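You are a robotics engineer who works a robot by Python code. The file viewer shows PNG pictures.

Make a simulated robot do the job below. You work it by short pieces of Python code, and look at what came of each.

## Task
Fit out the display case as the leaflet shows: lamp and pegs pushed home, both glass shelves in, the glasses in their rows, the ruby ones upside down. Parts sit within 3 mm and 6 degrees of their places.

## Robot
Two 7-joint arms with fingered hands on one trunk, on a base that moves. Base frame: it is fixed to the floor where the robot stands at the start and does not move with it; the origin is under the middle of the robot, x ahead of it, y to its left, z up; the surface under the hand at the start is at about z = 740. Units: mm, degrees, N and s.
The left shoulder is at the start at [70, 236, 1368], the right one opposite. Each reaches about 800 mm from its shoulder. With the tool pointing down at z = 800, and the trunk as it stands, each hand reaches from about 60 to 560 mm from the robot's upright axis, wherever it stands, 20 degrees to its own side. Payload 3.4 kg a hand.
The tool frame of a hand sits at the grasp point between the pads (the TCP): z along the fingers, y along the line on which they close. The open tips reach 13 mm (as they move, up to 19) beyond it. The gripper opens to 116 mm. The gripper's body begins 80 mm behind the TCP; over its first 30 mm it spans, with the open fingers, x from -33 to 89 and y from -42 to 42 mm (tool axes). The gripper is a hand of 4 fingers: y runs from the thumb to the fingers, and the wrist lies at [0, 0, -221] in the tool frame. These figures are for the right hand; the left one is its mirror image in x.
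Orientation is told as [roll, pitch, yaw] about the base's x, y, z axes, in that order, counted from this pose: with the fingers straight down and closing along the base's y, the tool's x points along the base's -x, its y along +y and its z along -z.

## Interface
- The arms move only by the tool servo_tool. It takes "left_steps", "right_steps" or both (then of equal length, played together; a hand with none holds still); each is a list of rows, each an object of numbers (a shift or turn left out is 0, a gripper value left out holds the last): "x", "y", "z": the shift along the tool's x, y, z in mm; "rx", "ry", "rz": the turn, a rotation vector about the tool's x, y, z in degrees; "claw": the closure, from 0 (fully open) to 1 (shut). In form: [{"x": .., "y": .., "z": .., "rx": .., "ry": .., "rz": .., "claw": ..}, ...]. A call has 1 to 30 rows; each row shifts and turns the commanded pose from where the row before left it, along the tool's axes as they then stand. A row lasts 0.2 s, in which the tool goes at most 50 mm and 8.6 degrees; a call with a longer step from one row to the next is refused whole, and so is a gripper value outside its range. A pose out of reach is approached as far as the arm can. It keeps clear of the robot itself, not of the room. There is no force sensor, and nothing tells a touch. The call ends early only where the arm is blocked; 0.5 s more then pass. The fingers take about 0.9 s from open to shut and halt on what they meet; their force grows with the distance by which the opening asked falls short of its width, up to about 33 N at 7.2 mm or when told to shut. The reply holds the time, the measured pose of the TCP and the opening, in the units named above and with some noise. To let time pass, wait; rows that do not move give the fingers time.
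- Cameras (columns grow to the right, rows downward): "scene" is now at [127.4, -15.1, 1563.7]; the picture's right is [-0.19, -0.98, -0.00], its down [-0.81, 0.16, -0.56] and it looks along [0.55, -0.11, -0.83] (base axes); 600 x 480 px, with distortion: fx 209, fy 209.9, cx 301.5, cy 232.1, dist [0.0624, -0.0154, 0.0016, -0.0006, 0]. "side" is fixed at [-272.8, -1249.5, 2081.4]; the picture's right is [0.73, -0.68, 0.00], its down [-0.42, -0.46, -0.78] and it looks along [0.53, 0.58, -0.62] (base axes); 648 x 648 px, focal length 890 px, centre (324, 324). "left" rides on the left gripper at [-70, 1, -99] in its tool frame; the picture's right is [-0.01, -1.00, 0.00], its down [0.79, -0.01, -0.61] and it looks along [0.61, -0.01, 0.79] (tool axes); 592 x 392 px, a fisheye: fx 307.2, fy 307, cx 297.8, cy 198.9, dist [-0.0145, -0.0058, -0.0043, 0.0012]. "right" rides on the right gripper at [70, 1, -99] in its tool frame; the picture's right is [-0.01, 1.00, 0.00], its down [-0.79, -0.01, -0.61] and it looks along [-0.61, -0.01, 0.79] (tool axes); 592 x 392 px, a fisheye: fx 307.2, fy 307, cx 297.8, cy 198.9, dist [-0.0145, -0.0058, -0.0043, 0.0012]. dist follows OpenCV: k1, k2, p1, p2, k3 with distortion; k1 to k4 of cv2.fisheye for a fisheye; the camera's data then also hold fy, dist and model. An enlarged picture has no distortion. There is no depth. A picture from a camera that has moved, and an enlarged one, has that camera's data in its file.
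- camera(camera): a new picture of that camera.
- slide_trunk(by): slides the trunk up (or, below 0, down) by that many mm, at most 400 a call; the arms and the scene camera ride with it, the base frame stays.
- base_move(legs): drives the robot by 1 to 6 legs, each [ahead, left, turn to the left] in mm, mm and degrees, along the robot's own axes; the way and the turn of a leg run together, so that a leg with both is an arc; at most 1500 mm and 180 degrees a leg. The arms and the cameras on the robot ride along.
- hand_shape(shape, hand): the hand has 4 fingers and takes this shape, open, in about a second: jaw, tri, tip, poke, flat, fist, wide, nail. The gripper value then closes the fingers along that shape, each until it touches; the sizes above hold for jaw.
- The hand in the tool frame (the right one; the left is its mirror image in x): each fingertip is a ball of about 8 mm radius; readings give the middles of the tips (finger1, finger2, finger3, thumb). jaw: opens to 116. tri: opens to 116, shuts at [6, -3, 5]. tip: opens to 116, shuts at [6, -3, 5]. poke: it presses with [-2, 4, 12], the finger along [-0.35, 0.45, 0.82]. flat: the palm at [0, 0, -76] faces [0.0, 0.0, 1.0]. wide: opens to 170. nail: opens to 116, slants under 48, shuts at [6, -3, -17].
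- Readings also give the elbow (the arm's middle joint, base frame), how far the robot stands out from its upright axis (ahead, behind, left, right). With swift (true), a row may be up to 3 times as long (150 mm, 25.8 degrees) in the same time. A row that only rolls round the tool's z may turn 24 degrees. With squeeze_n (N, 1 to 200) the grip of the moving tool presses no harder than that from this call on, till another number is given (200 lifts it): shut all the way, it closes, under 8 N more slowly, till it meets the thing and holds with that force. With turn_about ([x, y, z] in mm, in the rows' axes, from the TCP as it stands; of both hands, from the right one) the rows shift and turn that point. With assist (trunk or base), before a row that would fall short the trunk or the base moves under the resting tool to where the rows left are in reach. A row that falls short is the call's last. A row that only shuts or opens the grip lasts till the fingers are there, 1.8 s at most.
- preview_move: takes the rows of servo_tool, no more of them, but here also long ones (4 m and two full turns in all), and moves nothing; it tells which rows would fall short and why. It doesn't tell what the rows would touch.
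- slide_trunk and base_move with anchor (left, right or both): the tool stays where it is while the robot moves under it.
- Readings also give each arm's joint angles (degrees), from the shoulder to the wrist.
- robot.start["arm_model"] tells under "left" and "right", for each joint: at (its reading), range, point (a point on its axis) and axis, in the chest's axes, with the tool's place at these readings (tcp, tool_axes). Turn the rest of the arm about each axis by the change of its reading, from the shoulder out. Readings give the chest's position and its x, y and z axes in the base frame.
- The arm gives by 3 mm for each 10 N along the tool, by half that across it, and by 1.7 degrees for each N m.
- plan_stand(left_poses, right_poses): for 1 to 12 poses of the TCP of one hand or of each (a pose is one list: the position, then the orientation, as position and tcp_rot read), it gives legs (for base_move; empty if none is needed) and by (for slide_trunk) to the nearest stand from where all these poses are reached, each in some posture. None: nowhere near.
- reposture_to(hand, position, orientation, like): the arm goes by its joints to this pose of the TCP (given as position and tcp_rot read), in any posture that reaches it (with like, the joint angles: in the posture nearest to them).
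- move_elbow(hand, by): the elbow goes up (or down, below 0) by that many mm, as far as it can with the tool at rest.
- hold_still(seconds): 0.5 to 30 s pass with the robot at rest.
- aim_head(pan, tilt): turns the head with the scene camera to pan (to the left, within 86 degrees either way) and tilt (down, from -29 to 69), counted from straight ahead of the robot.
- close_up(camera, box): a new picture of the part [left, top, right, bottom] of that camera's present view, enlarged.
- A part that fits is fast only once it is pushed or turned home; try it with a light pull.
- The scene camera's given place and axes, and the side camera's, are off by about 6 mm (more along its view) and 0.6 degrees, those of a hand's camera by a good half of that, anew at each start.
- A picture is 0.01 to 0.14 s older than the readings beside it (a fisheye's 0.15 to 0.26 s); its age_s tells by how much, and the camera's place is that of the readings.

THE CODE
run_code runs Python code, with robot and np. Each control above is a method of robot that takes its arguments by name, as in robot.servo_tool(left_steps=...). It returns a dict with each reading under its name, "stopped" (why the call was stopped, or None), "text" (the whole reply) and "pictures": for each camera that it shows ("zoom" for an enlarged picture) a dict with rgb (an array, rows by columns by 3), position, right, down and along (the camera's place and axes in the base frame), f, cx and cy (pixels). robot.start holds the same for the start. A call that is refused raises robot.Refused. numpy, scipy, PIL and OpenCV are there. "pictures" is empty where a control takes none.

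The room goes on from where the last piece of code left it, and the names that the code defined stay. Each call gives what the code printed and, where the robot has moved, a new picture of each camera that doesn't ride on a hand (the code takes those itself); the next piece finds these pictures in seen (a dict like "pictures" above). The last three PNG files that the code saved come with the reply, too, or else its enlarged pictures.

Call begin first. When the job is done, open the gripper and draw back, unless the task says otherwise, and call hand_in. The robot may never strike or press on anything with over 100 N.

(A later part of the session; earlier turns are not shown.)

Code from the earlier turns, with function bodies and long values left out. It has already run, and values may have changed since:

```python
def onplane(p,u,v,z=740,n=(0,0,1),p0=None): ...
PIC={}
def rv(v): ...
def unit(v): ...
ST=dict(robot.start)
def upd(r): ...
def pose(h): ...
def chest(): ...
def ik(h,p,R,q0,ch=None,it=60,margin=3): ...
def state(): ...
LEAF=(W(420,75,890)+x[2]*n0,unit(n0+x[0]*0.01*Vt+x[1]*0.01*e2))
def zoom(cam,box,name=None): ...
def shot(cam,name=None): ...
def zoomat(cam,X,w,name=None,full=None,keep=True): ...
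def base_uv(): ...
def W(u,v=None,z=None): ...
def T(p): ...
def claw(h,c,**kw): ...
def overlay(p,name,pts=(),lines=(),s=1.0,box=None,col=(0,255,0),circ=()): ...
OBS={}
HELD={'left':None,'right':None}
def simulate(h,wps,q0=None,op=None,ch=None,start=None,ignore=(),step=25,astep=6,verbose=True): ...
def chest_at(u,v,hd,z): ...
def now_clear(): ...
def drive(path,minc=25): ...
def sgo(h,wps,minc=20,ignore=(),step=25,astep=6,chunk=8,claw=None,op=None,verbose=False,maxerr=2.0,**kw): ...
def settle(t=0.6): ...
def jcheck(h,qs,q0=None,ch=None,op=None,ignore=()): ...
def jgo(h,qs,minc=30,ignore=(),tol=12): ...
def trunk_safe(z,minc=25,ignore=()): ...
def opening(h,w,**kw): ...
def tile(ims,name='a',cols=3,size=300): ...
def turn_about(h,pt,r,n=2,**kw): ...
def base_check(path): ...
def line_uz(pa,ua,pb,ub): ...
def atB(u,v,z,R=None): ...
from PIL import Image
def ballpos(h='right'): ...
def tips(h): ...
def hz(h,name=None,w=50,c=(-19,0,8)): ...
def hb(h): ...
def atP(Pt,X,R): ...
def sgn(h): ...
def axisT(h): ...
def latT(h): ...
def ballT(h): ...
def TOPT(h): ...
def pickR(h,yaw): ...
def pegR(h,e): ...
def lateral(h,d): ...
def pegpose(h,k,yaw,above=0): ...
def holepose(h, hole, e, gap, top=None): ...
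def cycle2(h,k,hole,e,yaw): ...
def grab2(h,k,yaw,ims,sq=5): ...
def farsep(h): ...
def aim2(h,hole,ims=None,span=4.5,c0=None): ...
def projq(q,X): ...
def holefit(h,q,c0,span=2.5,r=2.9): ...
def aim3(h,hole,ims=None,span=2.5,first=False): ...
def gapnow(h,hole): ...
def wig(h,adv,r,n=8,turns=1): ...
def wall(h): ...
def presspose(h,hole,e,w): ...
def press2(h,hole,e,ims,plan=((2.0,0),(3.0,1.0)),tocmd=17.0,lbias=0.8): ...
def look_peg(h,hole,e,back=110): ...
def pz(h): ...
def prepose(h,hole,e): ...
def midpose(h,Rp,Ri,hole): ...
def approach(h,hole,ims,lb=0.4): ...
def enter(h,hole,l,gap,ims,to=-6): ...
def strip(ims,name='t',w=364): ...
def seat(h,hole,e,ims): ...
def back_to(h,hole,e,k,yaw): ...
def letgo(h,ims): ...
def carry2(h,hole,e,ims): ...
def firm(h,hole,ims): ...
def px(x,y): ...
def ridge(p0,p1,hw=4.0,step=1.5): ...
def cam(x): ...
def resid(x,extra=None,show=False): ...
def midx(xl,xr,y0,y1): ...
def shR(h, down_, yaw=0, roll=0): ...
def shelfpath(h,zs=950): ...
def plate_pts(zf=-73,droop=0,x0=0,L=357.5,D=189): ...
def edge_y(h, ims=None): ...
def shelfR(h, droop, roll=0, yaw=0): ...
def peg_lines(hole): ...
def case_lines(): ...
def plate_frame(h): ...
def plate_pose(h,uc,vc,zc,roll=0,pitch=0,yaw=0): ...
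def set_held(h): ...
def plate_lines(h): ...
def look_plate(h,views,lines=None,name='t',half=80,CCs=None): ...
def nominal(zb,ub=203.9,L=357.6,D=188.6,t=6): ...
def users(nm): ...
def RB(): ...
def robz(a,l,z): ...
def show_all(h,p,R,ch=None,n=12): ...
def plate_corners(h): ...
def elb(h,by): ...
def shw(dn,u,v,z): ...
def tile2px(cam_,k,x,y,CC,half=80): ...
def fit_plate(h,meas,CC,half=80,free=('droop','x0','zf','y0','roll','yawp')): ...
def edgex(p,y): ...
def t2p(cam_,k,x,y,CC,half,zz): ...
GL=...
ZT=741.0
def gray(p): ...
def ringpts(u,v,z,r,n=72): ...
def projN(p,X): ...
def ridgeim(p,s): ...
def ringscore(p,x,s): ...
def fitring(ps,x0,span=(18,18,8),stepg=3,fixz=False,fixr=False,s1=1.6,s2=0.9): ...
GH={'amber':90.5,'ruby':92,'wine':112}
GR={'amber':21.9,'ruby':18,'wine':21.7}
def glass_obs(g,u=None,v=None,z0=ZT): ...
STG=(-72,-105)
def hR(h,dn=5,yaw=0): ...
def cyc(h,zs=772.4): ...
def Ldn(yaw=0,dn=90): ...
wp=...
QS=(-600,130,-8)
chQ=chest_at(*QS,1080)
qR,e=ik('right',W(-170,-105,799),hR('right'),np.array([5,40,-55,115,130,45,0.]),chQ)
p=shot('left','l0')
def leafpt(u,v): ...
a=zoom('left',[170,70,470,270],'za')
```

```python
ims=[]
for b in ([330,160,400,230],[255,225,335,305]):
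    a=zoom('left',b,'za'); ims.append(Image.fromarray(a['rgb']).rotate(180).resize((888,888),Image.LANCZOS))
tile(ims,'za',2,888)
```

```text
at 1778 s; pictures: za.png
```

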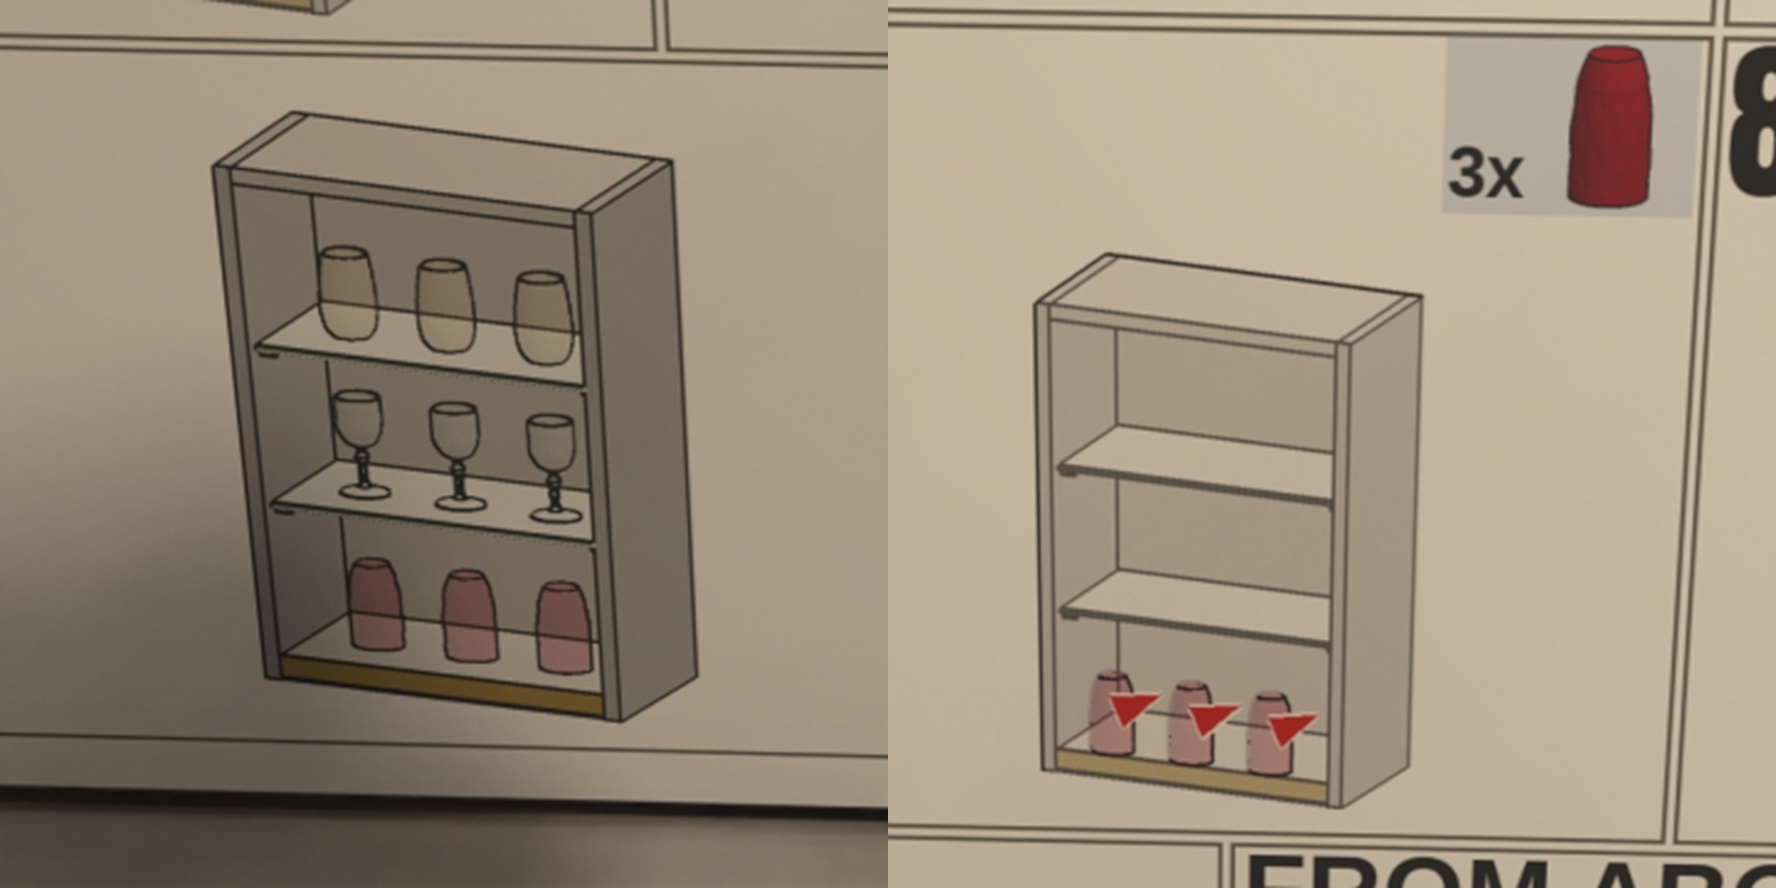

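```python
trunk_safe(1425,minc=40)
opening('left',84)
drive([(-600,520,-90),(-440,500,-90)],minc=25)
settle(); p=shot('left','l1'); print(T(pose('left')[0])); now_clear()
overlay(p,'l1',lines=[np.vstack([ringpts(*GL[g],ZT+GH[g[:-1]],GR[g[:-1]])]*2)[:73] for g in GL],s=1.5,col=(255,0,0))
a=zoomat('left',W(*GL['ruby3'],790),90,'za')
```

```text
trunk: 
chest z 1426.1
base path: caseL/lknuckle 63, table/BASE 65, caseB/lknuckle 65, caseT/lwrist 86, shelf2/ldist 89, pegLbu/ldist 89
base None [-596.3  513.5  -89.4]
base None [-434.5  505.4  -89.6]
[ 174.3  337.9 1126.5]
left caseL/knuckle 71, caseB/knuckle 73, caseT/wrist 93, pegLbu/dist 96
right
at 1786 s; pictures: scene, side, l1.png, za.png
```

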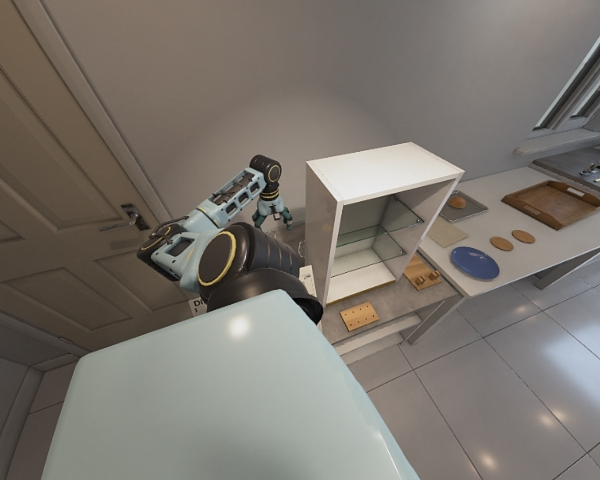

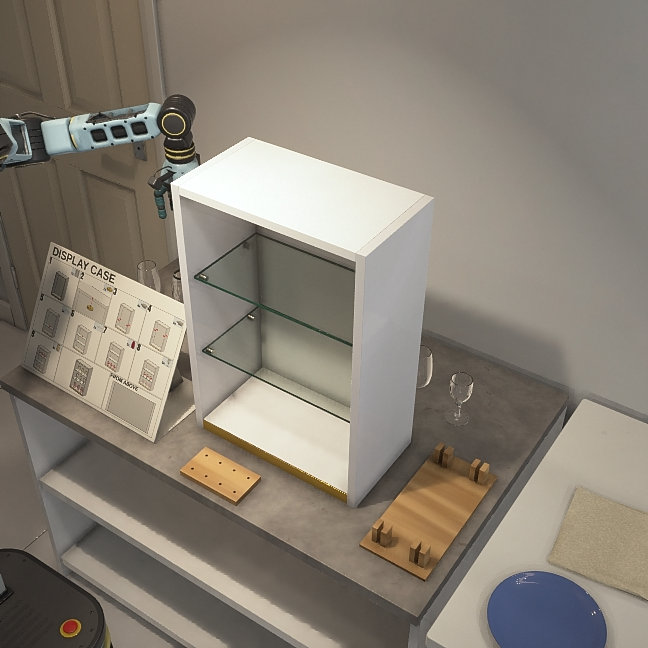

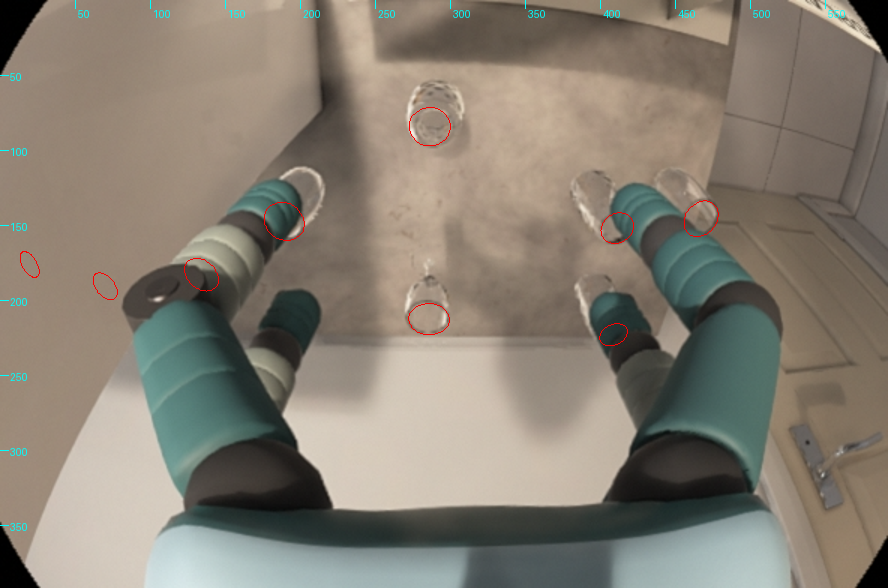

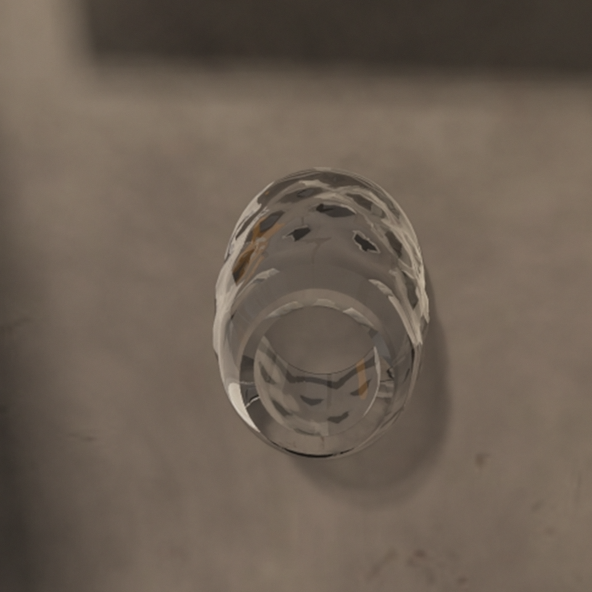

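```python
h='left'; g='ruby3'
RP=shR('left',90,yaw=-90)
sgo(h,[(W(217,321,1110),RP)],minc=30)
bu=base_uv()
simulate(h,[(W(217,321,808),RP)],ch=chest_at(*bu,1220),start=(W(217,321,905),RP),ignore=(g,))
trunk_safe(1220,minc=25); settle()
p=shot('left','l2'); print(T(pose(h)[0])); now_clear()
a=zoomat('left',W(*GL[g],790),130,'za')
overlay(a,'za',lines=[np.vstack([ringpts(*GL[g],ZT+92,18)]*2)[:73],np.vstack([ringpts(*GL[g],ZT,28)]*2)[:73]],s=1.5,col=(255,0,0))
```

```text
left at [ 216.   319.9 1111.3] err [-1.  -1.1  1.3] [-0.   0.1  0.1] op 83.8 elb [  17.  552. 1307.] q [-48.  48.  64.  92.  63. -98. -36.] | caseL/knuckle 53, caseB/knuckle 54
  sim [217. 321. 808.] ikerr 0.0 dq 4 [-43.  46.  49.  83.  59. -84. -38.] elb [  13.  543. 1078.] | leaf/forearm -2, leafstand/cam 23, table/tip 52, caseL/knuckle 54
trunk: leaf/lelbow 26, caseL/lknuckle 53, caseB/lknuckle 54, ruby3/ltip 62
chest z 1220.8
[216.2 320.9 905.4]
left leaf/elbow 27, caseL/knuckle 54, caseB/knuckle 55, ruby3/tip 62
right
at 1791 s; pictures: scene, side, l2.png, za.png
```

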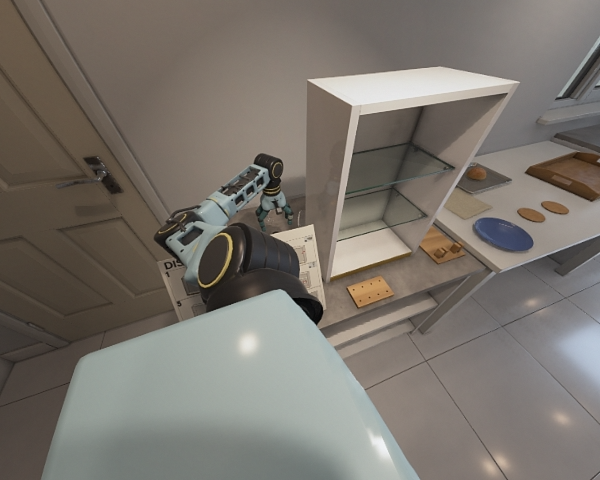

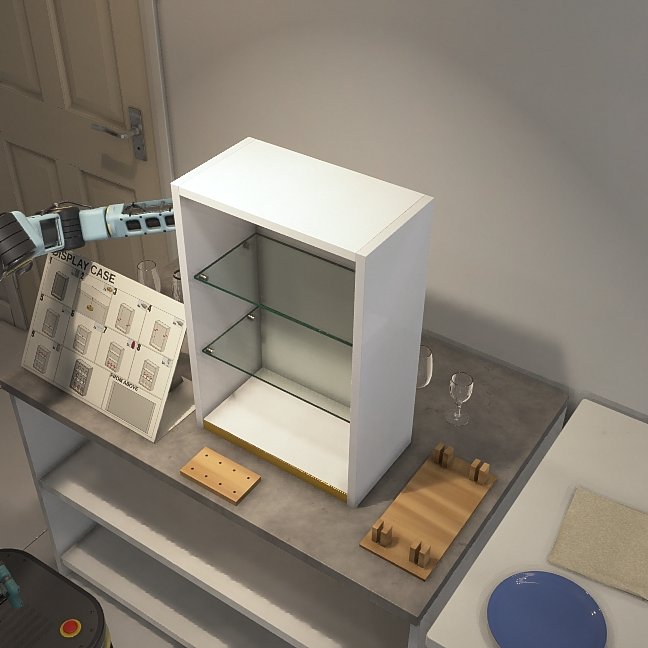

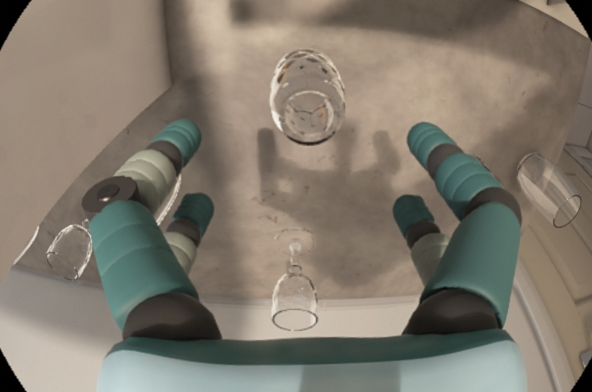

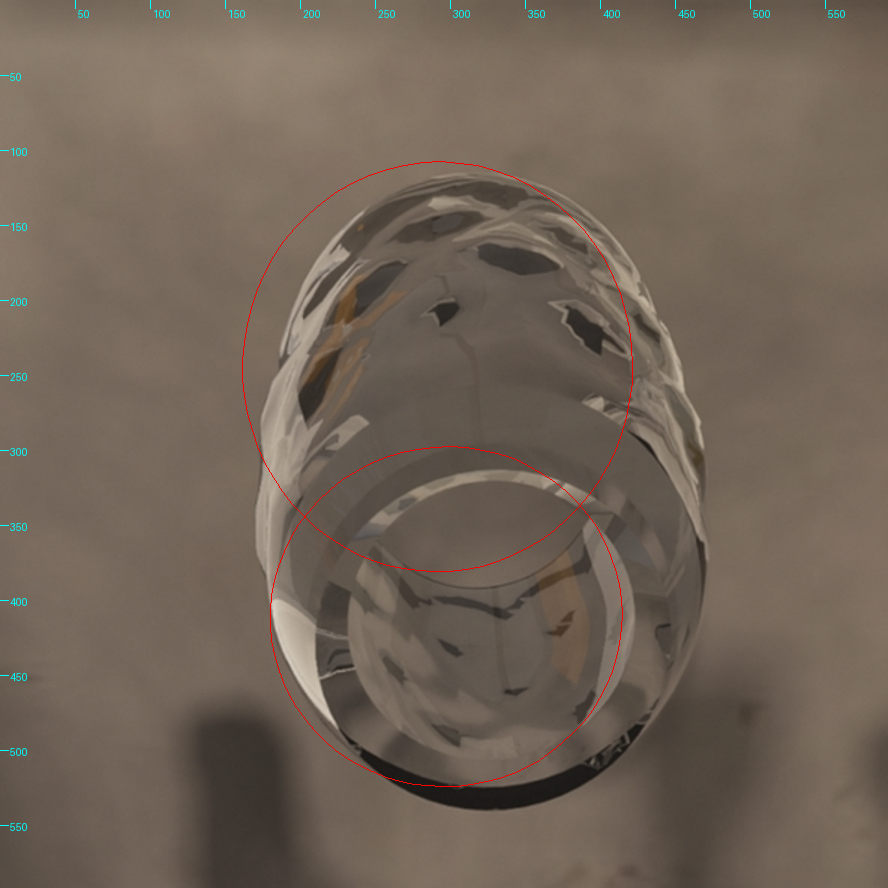

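```python
GL[g]=[218.7,324.2]; glass_obs(g)
for cz in (1300,1350,1400):
    print(cz); simulate(h,[(W(*GL[g],905),RP),(W(*GL[g],805),RP)],ch=chest_at(*bu,cz),start=(W(217,321,905+cz-1220),RP),ignore=(g,))
```

```text
1300
  sim [218.7 324.2 905. ] ikerr 0.0 dq 3 [-44.  46.  52.  85.  60. -86. -38.] elb [  14.  547. 1163.] | caseL/knuckle 55, caseB/knuckle 56, leaf/cam 60, shelf1/knuckle 77
  sim [218.7 324.2 805. ] ikerr 0.0 dq 5 [-33.  45.  35.  68.  57. -72. -43.] elb [   8.  516. 1135.] | leafstand/cam 23, leaf/forearm 32, table/tip 50, caseL/knuckle 58
1350
  sim [218.7 324.2 905. ] ikerr 0.0 dq 3 [-40.  46.  44.  78.  59. -79. -40.] elb [  11.  535. 1200.] | caseL/knuckle 55, caseB/knuckle 56, leaf/cam 60, shelf1/knuckle 77
  sim [218.7 324.2 805. ] ikerr 0.0 dq 7 [-23.  45.  27.  55.  56. -65. -48.] elb [   4.  487. 1169.] | leafstand/cam 23, leaf/forearm 47, table/tip 50, caseL/knuckle 58
1400
  sim [218.7 324.2 905. ] ikerr 0.0 dq 5 [-33.  45.  35.  68.  57. -72. -43.] elb [   8.  516. 1235.] | caseL/knuckle 55, caseB/knuckle 56, leaf/cam 60, shelf2/knuckle 76
  sim [218.7 324.2 805. ] ikerr 0.0 dq 13 [ -7.  43.  19.  32.  55. -57. -58.] elb [  -2.  433. 1206.] | leafstand/cam 23, table/tip 50, caseL/knuckle 58, caseB/knuckle 58
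at 1791 s; pictures: none, as the robot has not moved
```

```python
trunk_safe(1350,minc=20)
opening(h,78)
sgo(h,[(W(*GL[g],905),RP),(W(*GL[g],860),RP)],minc=15,step=15)
settle(); p=shot('left','l3'); now_clear()
PROF={'ruby':[(0,27),(30,26.7),(60,25.5),(70,24.5),(80,22),(92,18)]}
def glass_lines(g,u=None,v=None,z0=ZT):
    if u is None: u,v=GL[g]
    return [np.vstack([ringpts(u,v,z0+z,r)]*2)[:73] for z,r in PROF[g[:-1]]]
a=zoomat('left',W(*GL[g],790),150,'za')
overlay(a,'za',lines=glass_lines(g),s=1.5,col=(255,0,0))
```

```text
trunk: leaf/lelbow 27, caseL/lknuckle 54, caseB/lknuckle 55, ruby3/ltip 61
chest z 1349.0
left at [218.2 323.  860.2] err [-0.5 -1.2  0.2] [0.  0.  0.1] op 77.7 elb [   5.  512. 1185.] q [-33.  45.  37.  68.  57. -73. -44.] | ruby3/tip 21, caseL/knuckle 57, caseB/knuckle 57
left ruby3/tip 21, caseL/knuckle 57, caseB/knuckle 57, leafstand/cam 60
right
at 1799 s; pictures: scene, side, l3.png, za.png
```

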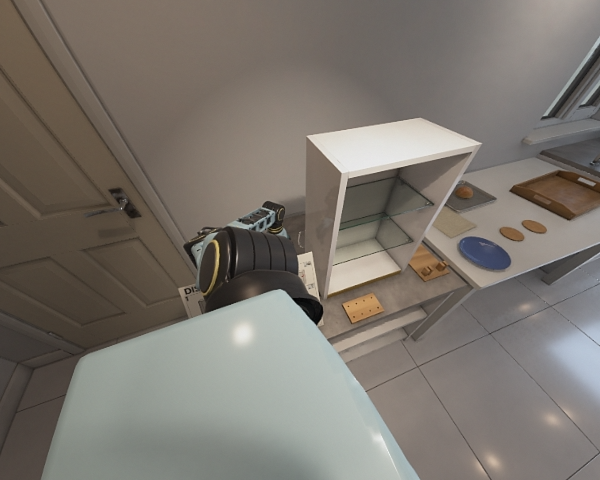

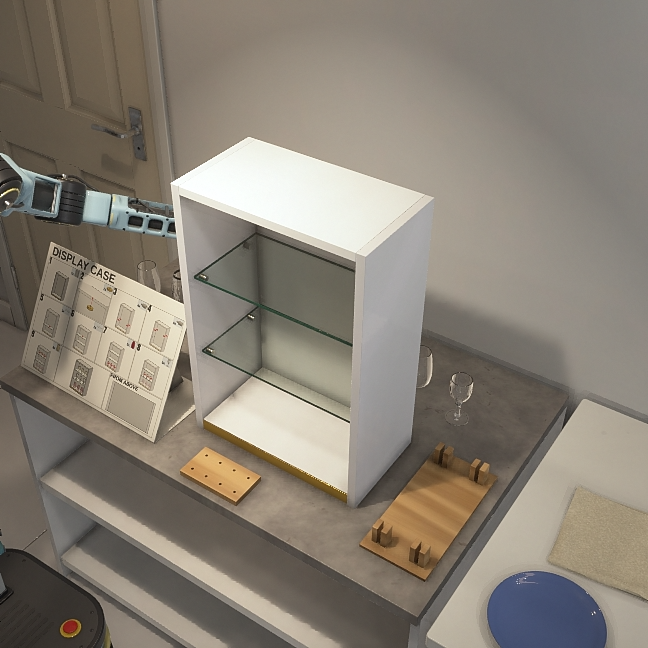

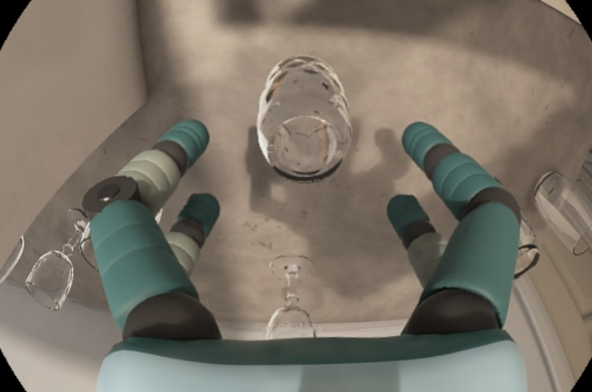

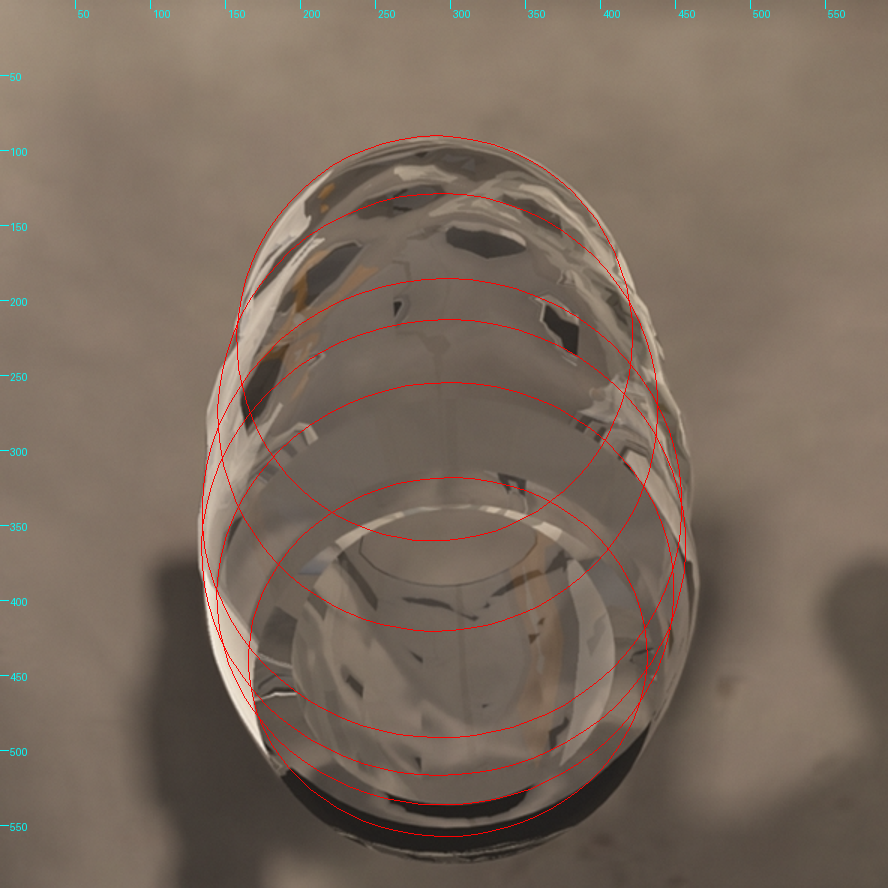

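```python
GL[g]=[219.3,324.6]
sgo(h,[(W(*GL[g],797),RP)],minc=12,step=10,ignore=(g,))
settle(0.5); p=shot('left','l4')
print(opening(h,56,squeeze_n=8)); print(claw(h,1,squeeze_n=8)); settle(0.5)
print(T(pose(h)[0]),tips(h).round(1),ST[h+'_opening']); p=shot('left','l5')
tile([Image.fromarray(PIC[n]['rgb']) for n in('l4','l5')],'t',2,592)
```

```text
left at [219.2 325.2 796.3] err [-0.1  0.6 -0.7] [0.1 0.  0.1] op 77.7 elb [  -3.  477. 1165.] q [-20.  44.  28.  51.  55. -65. -51.] | leafstand/cam 22, table/tip 41, leaf/forearm 41
55.7
36.4
[219.  325.2 796.2] [[-19.3  29.1   4.7]
 [ 19.5  24.8   3.7]
 [ 18.9 -23.2   3.8]
 [-18.9 -25.6   4.5]] 37.0
at 1805 s; pictures: scene, side, l4.png, l5.png, t.png
```

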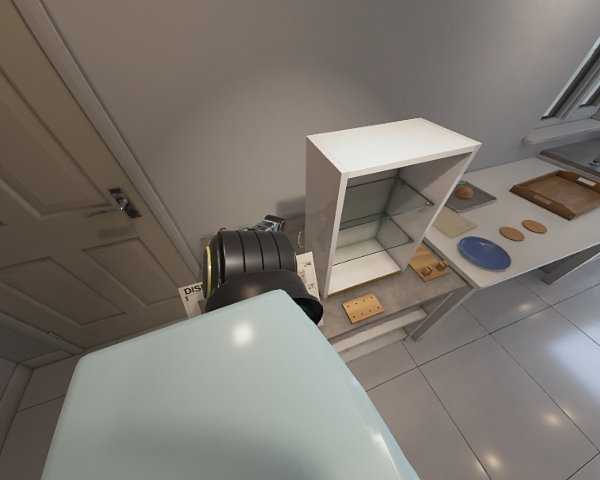

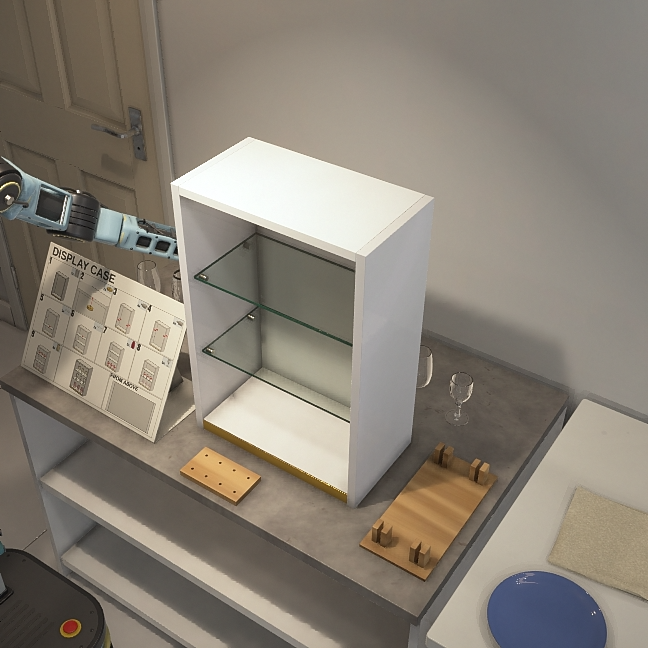

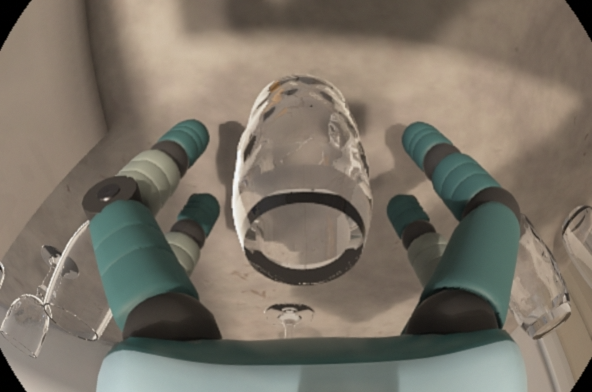

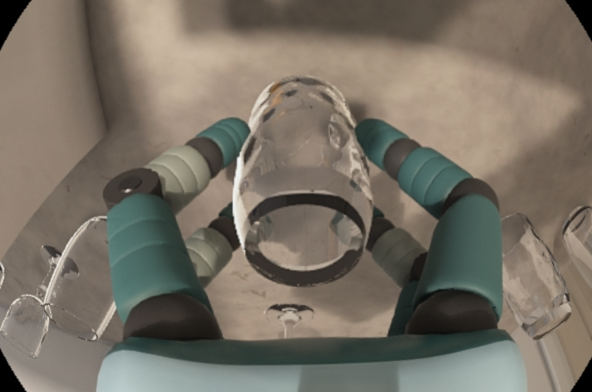

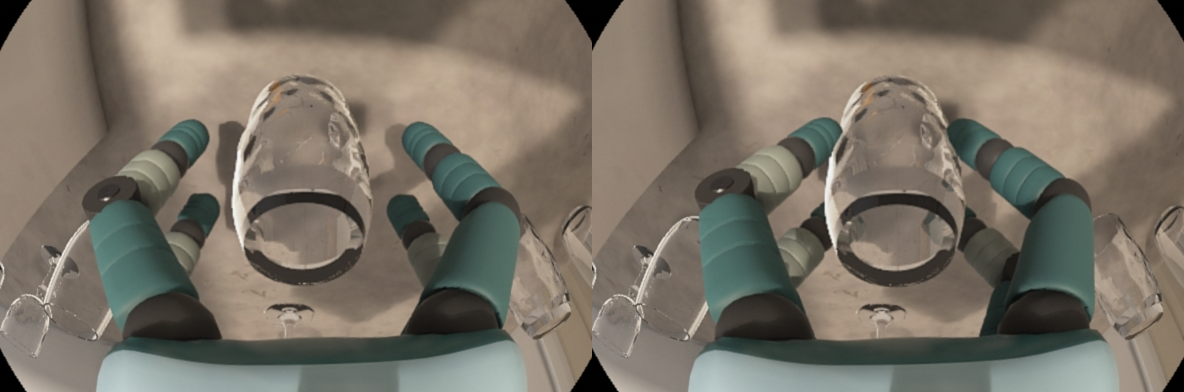

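```python
GRIP={}
def hold_glass(h,g,base=None):
    # record the glass (base centre and axis) in the tool frame
    P_,R_=pose(h)
    b=W(*GL[g],ZT) if base is None else base
    bt=R_.T@(b-P_); ax=R_.T@np.array([0,0,1.]); GRIP[h]=dict(g=g,b=bt,ax=ax)
    H=GH[g[:-1]]; r={'amber':28,'ruby':27.5,'wine':25}[g[:-1]]
    e1=unit(np.cross(ax,[0.3,0.5,0.8])); e2_=np.cross(ax,e1)
    pts=[bt+ax*z+(r-3)*(np.cos(a)*e1+np.sin(a)*e2_) for z in np.linspace(3,H-3,5) for a in np.linspace(0,2*np.pi,16,endpoint=False)]
    HELD[h]=(np.array(pts),np.full(len(pts),3.0)); OBS.pop(g,None)
def pics(*ns,name='t'): tile([Image.fromarray(PIC[n]['rgb']) for n in ns],name,len(ns),592)
GH['ruby']=95
hold_glass(h,g)
sgo(h,[(W(*GL[g],815),RP)],minc=-3,step=4)
settle(0.5); p=shot('left','l6')
sgo(h,[(W(*GL[g],900),RP)],minc=10,step=12)
settle(0.5); p=shot('left','l7'); print(ST[h+'_opening'])
pics('l5','l6','l7')
```

```text
left at [221.7 325.2 815. ] err [2.4 0.6 0. ] [ 0.  -0.1  0.1] op 37.0 elb [  -2.  492. 1172.] q [-24.  44.  30.  57.  55. -67. -48.] | table/HELD 18, leafstand/cam 30, leaf/forearm 53
left at [219.  325.  902.7] err [-0.3  0.4  2.7] [-0.2  0.  -0.3] op 37.0 elb [   6.  532. 1199.] q [-40.  46.  44.  77.  59. -78. -41.] | 
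36.8
at 1809 s; pictures: scene, side, l6.png, l7.png, t.png
```

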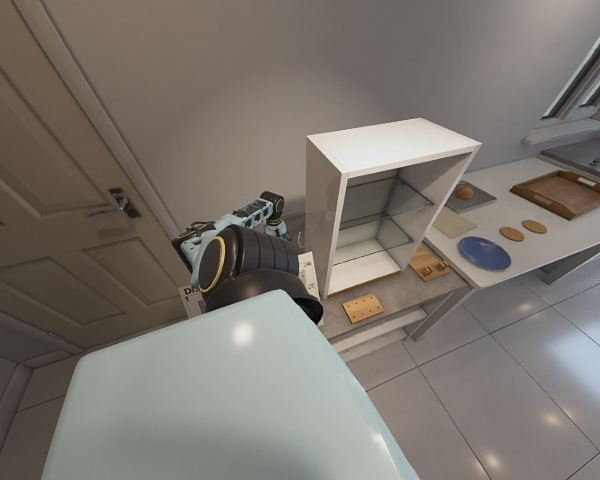

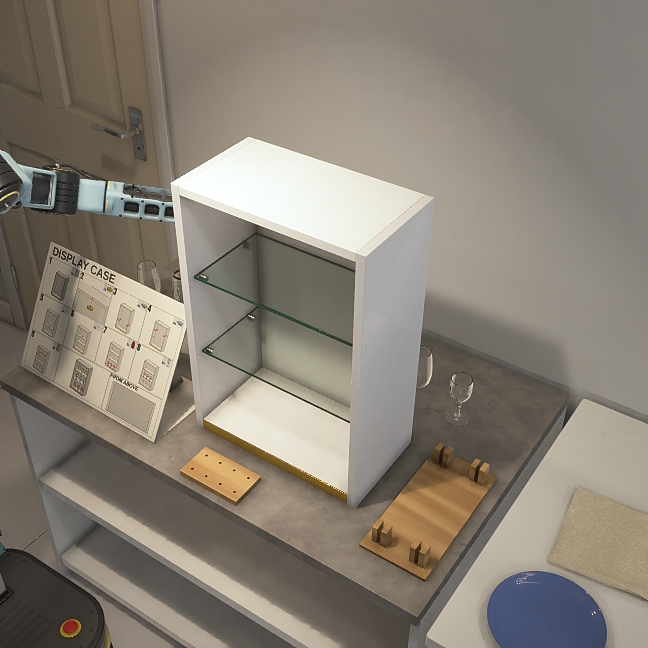

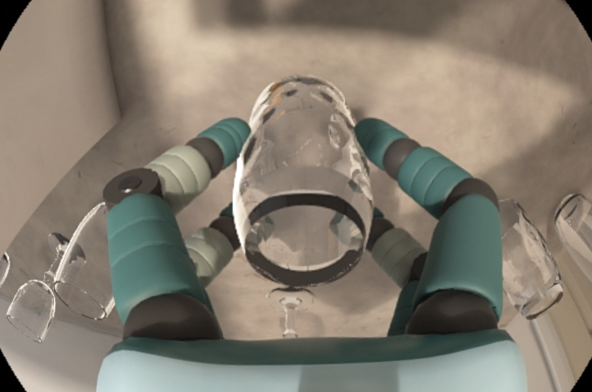

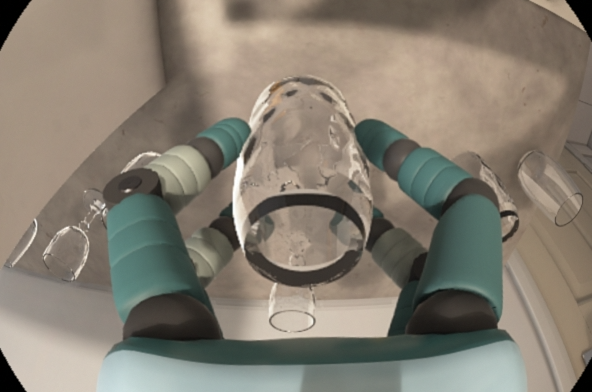

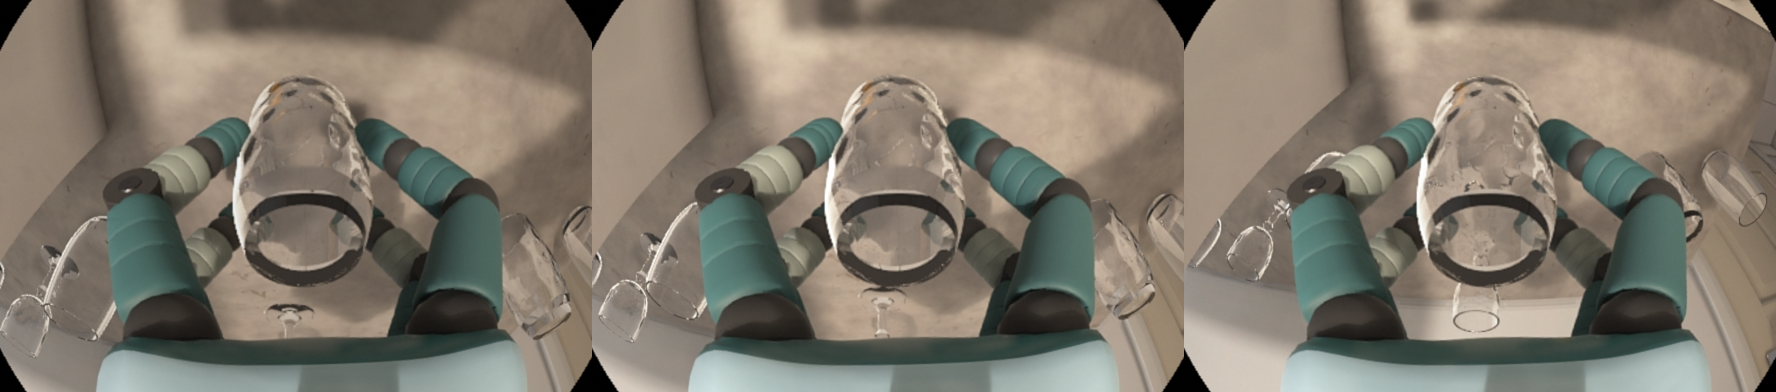

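```python
def carry_up(h,z=1112):
    trunk_safe(1425,minc=15)
    P_,R_=pose(h); t=T(P_)
    if t[2]<z-5: sgo(h,[(W(t[0],t[1],z),R_)],minc=20,step=18)
def to_stage(h,via=True):
    P_,R_=pose(h); t=T(P_); b=base_uv(); du,dv=t[0]-b[0],t[1]-b[1]
    ub=-150-du
    path=[(ub,b[1],-90),(ub,STG[1]-dv,-90),(STG[0]-12-du,STG[1]-dv,-90)]
    drive(path,minc=22)
carry_up(h); to_stage(h)
settle(0.5); p=shot('left','l8'); print(T(pose(h)[0]),ST[h+'_opening']); now_clear()
```

```text
trunk: leaf/lcam 61, caseL/lknuckle 66, caseB/lknuckle 66
chest z 1427.0
left at [ 220.1  325.9 1111.7] err [ 1.2  0.3 -0.3] [-0.1  0.  -0.1] op 36.8 elb [  15.  557. 1305.] q [-49.  48.  65.  92.  64. -98. -37.] | 
base path: caseT/lwrist 34, leaf/lHELD 48, caseR/lknuckle 55, table/BASE 58, shelf2/ldist 67, caseL/lknuckle 67
base None [-811.   502.6  -89.2]
base None [-800.4   77.   -89.7]
base None [-737.8   72.2  -90. ]
[ -83.7 -108.5 1112. ] 36.4
left caseT/wrist 35, caseR/knuckle 57, shelf2/dist 68, pegRfu/dist 83
right
at 1822 s; pictures: scene, side, l8.png
```

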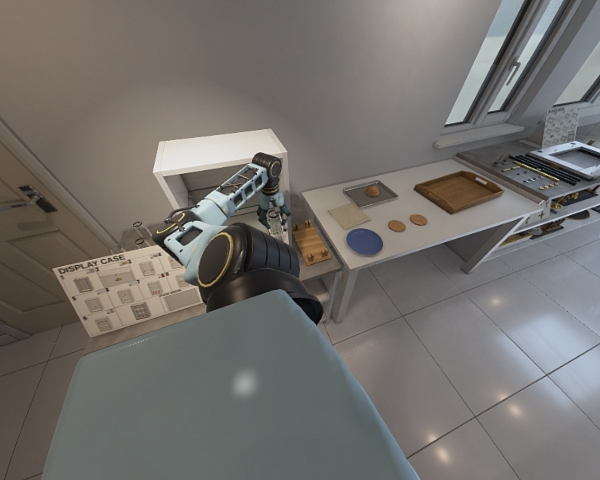

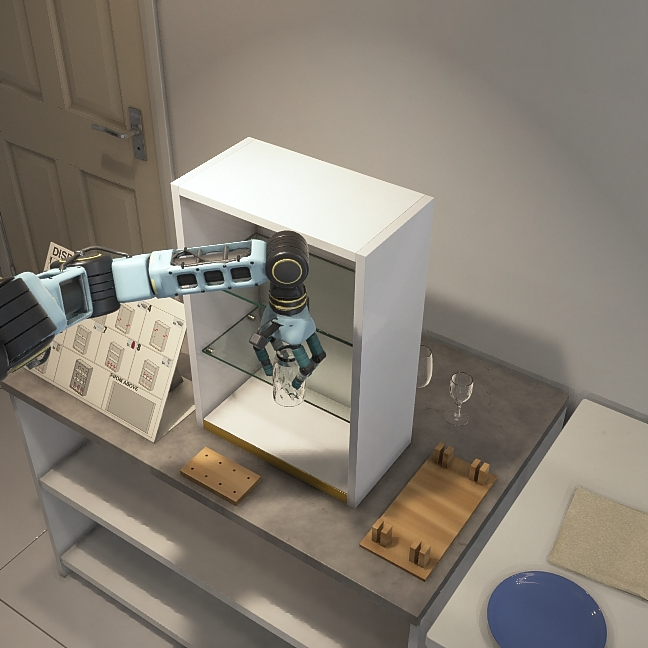

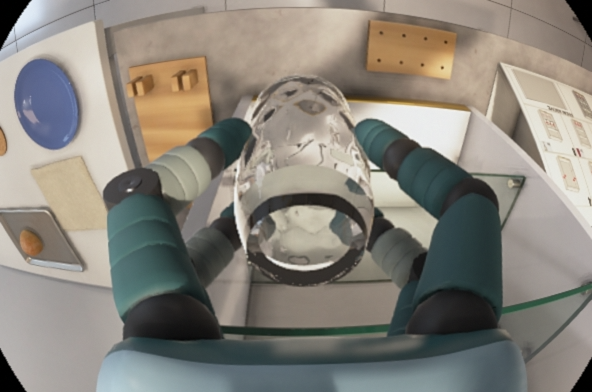

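```python
def glass_tcp(h,u,v,z,R=None):
    # TCP pose that puts the held glass's base centre at (u,v,z), axis vertical
    if R is None: R=pose(h)[1]
    ax=R@GRIP[h]['ax']; w=np.cross(ax,[0,0,1.]); R=rv(np.degrees(w))@R
    return W(u,v,z)-R@GRIP[h]['b'],R
def set_down(h,u,v,R,op=76):
    g=GRIP[h]['g']
    P_,R_=pose(h); zb=T(P_+R_@GRIP[h]['b'])[2]
    if zb>ZT+60: trunk_safe(chest()[0][2]-(zb-ZT-40),minc=15)
    sgo(h,[glass_tcp(h,u,v,ZT+12,R)],minc=8,step=10)
    sgo(h,[glass_tcp(h,u,v,ZT-0.7,R)],minc=-5,step=2.5)
    settle(0.5); shot(h,'d0'); P_,R_=pose(h); b=T(P_+R_@GRIP[h]['b']); print('base',b)
    w=ST[h+'_opening']; opening(h,w+10); opening(h,op); HELD[h]=None
    GL[g]=[float(b[0]),float(b[1])]; glass_obs(g); settle(0.5); shot(h,'d1')
set_down(h,*STG,RP)
P_,R_=pose(h); sgo(h,[(P_+[0,0,75],R_)],minc=2,step=12); settle(0.5); shot(h,'d2'); pics('d0','d1','d2')
```

```text
trunk: caseT/lwrist 35, table/lHELD 39, shelf1/lbox 42, shelf2/lbox 42
chest z 1152.2
left at [ -72.2 -104.3  806.2] err [ 0.   0.2 -2. ] [ 0.   0.1 -0.2] op 36.4 elb [-287.  119. 1027.] q [-47.  48.  60.  86.  62. -93. -40.] | table/HELD 9, shelf1/box 36, caseF/HELD 45
left at [ -72.  -103.7  797. ] err [0.2 0.7 1.5] [ 0.  -0.2  0.4] op 36.2 elb [-287.  112. 1025.] q [-46.  47.  59.  86.  62. -91. -39.] | table/HELD -0, shelf1/box 40, caseF/HELD 44
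base [ -71.6 -104.3  741.7]
left at [ -72.9 -104.1  870.4] err [-1.  -0.6 -1.4] [-0.1 -0.  -0. ] op 74.5 elb [-283.  115. 1039.] q [ -49.   49.   70.   91.   64. -102.  -38.] | ruby3/tip 26, shelf1/box 37, caseR/knuckle 45
at 1835 s; pictures: scene, side, d1.png, d2.png, t.png
```

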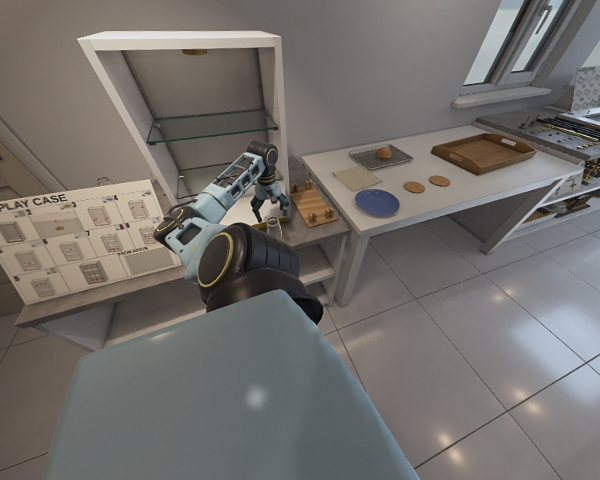

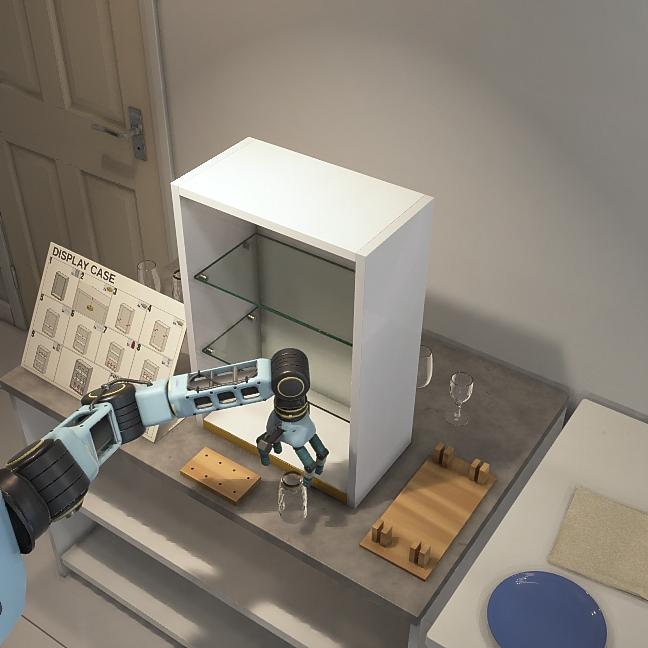

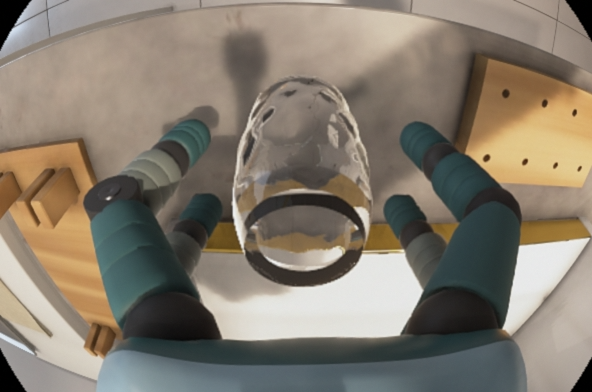

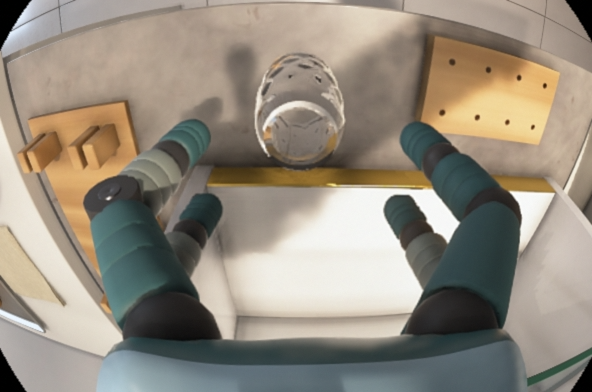

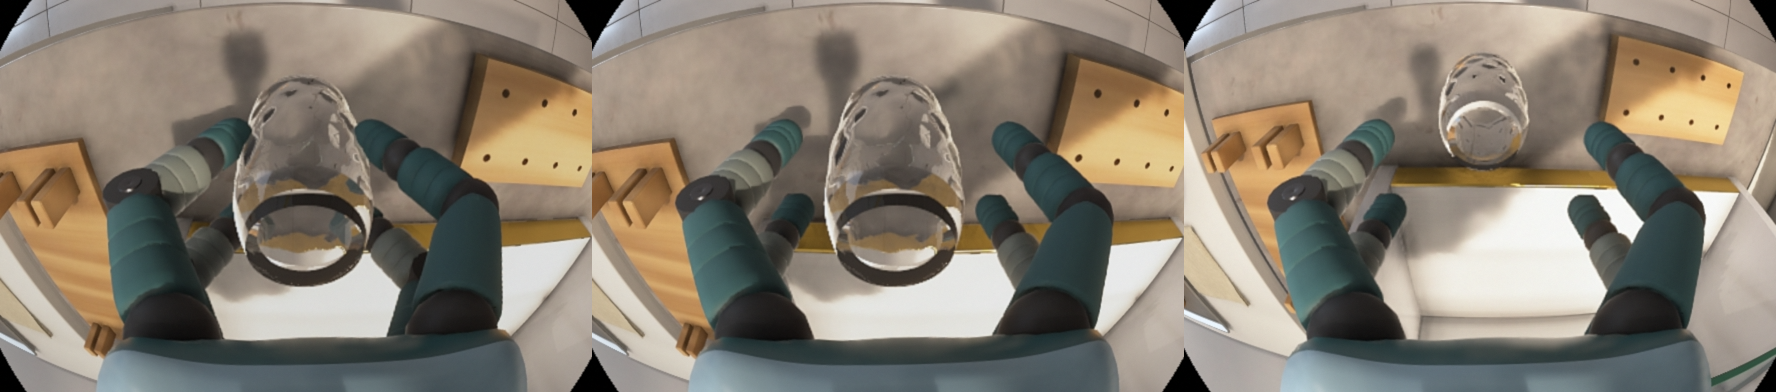

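```python
def to_Q():
    b=base_uv()
    drive([(-900,b[1],-90),(-900,QS[1]+40,QS[2]),(QS[0]-25,QS[1],QS[2])],minc=20)
    upd(robot.aim_head(pan=-12,tilt=42)); settle(0.5)
to_Q(); state(); now_clear()
ims=[]
for c_ in('side','scene'):
    a=zoomat(c_,W(*GL[g],790),130,'z'+c_); ims.append(overlay(a,None,lines=glass_lines(g),s=888/a['rgb'].shape[1],col=(255,0,0)))
tile(ims,'t',2,888)
```

```text
base path: ruby3/ltip 25, shelf1/lbox 36, shelf2/lwrist 42, caseR/lknuckle 43, pegRfu/lwrist 67, pegRfl/lprox 68
base None [-901.7   71.6  -90. ]
base None [-902.2  170.3   -7.9]
base None [-625.8  131.7   -7.7]
t 1846.6; robot x, y, heading [-121.5, -279.5, 4.9]; chest position [-121.0, -278.2, 1150.6]; trunk travel left (down, up) [-658.0, 282.0]; stands out [480.0, 263.0, 717.0, 517.0]; head pan, tilt [-12.0, 41.9]; 
left [1.1, 401.0, 872.1] [0.0, 0.1, -85.1] 74.5 jaw elbow [-204.3, 176.9, 1041.2] [-48.7, 49.4, 69.9, 90.7, 64.0, -102.3, -38.0]
right [349.3, -414.4, 867.9] [-0.4, 85.0, -167.4] 43.9 jaw elbow [-14.7, -718.0, 971.8] [-6.2, 53.9, -47.6, 125.8, 114.7, 48.9, 11.0]
left 
right ruby3/tip 87, table/tip 110, pegboard/tip 125, rack/tip 155
at 1847 s; pictures: scene, side, zside.png, zscene.png, t.png
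```

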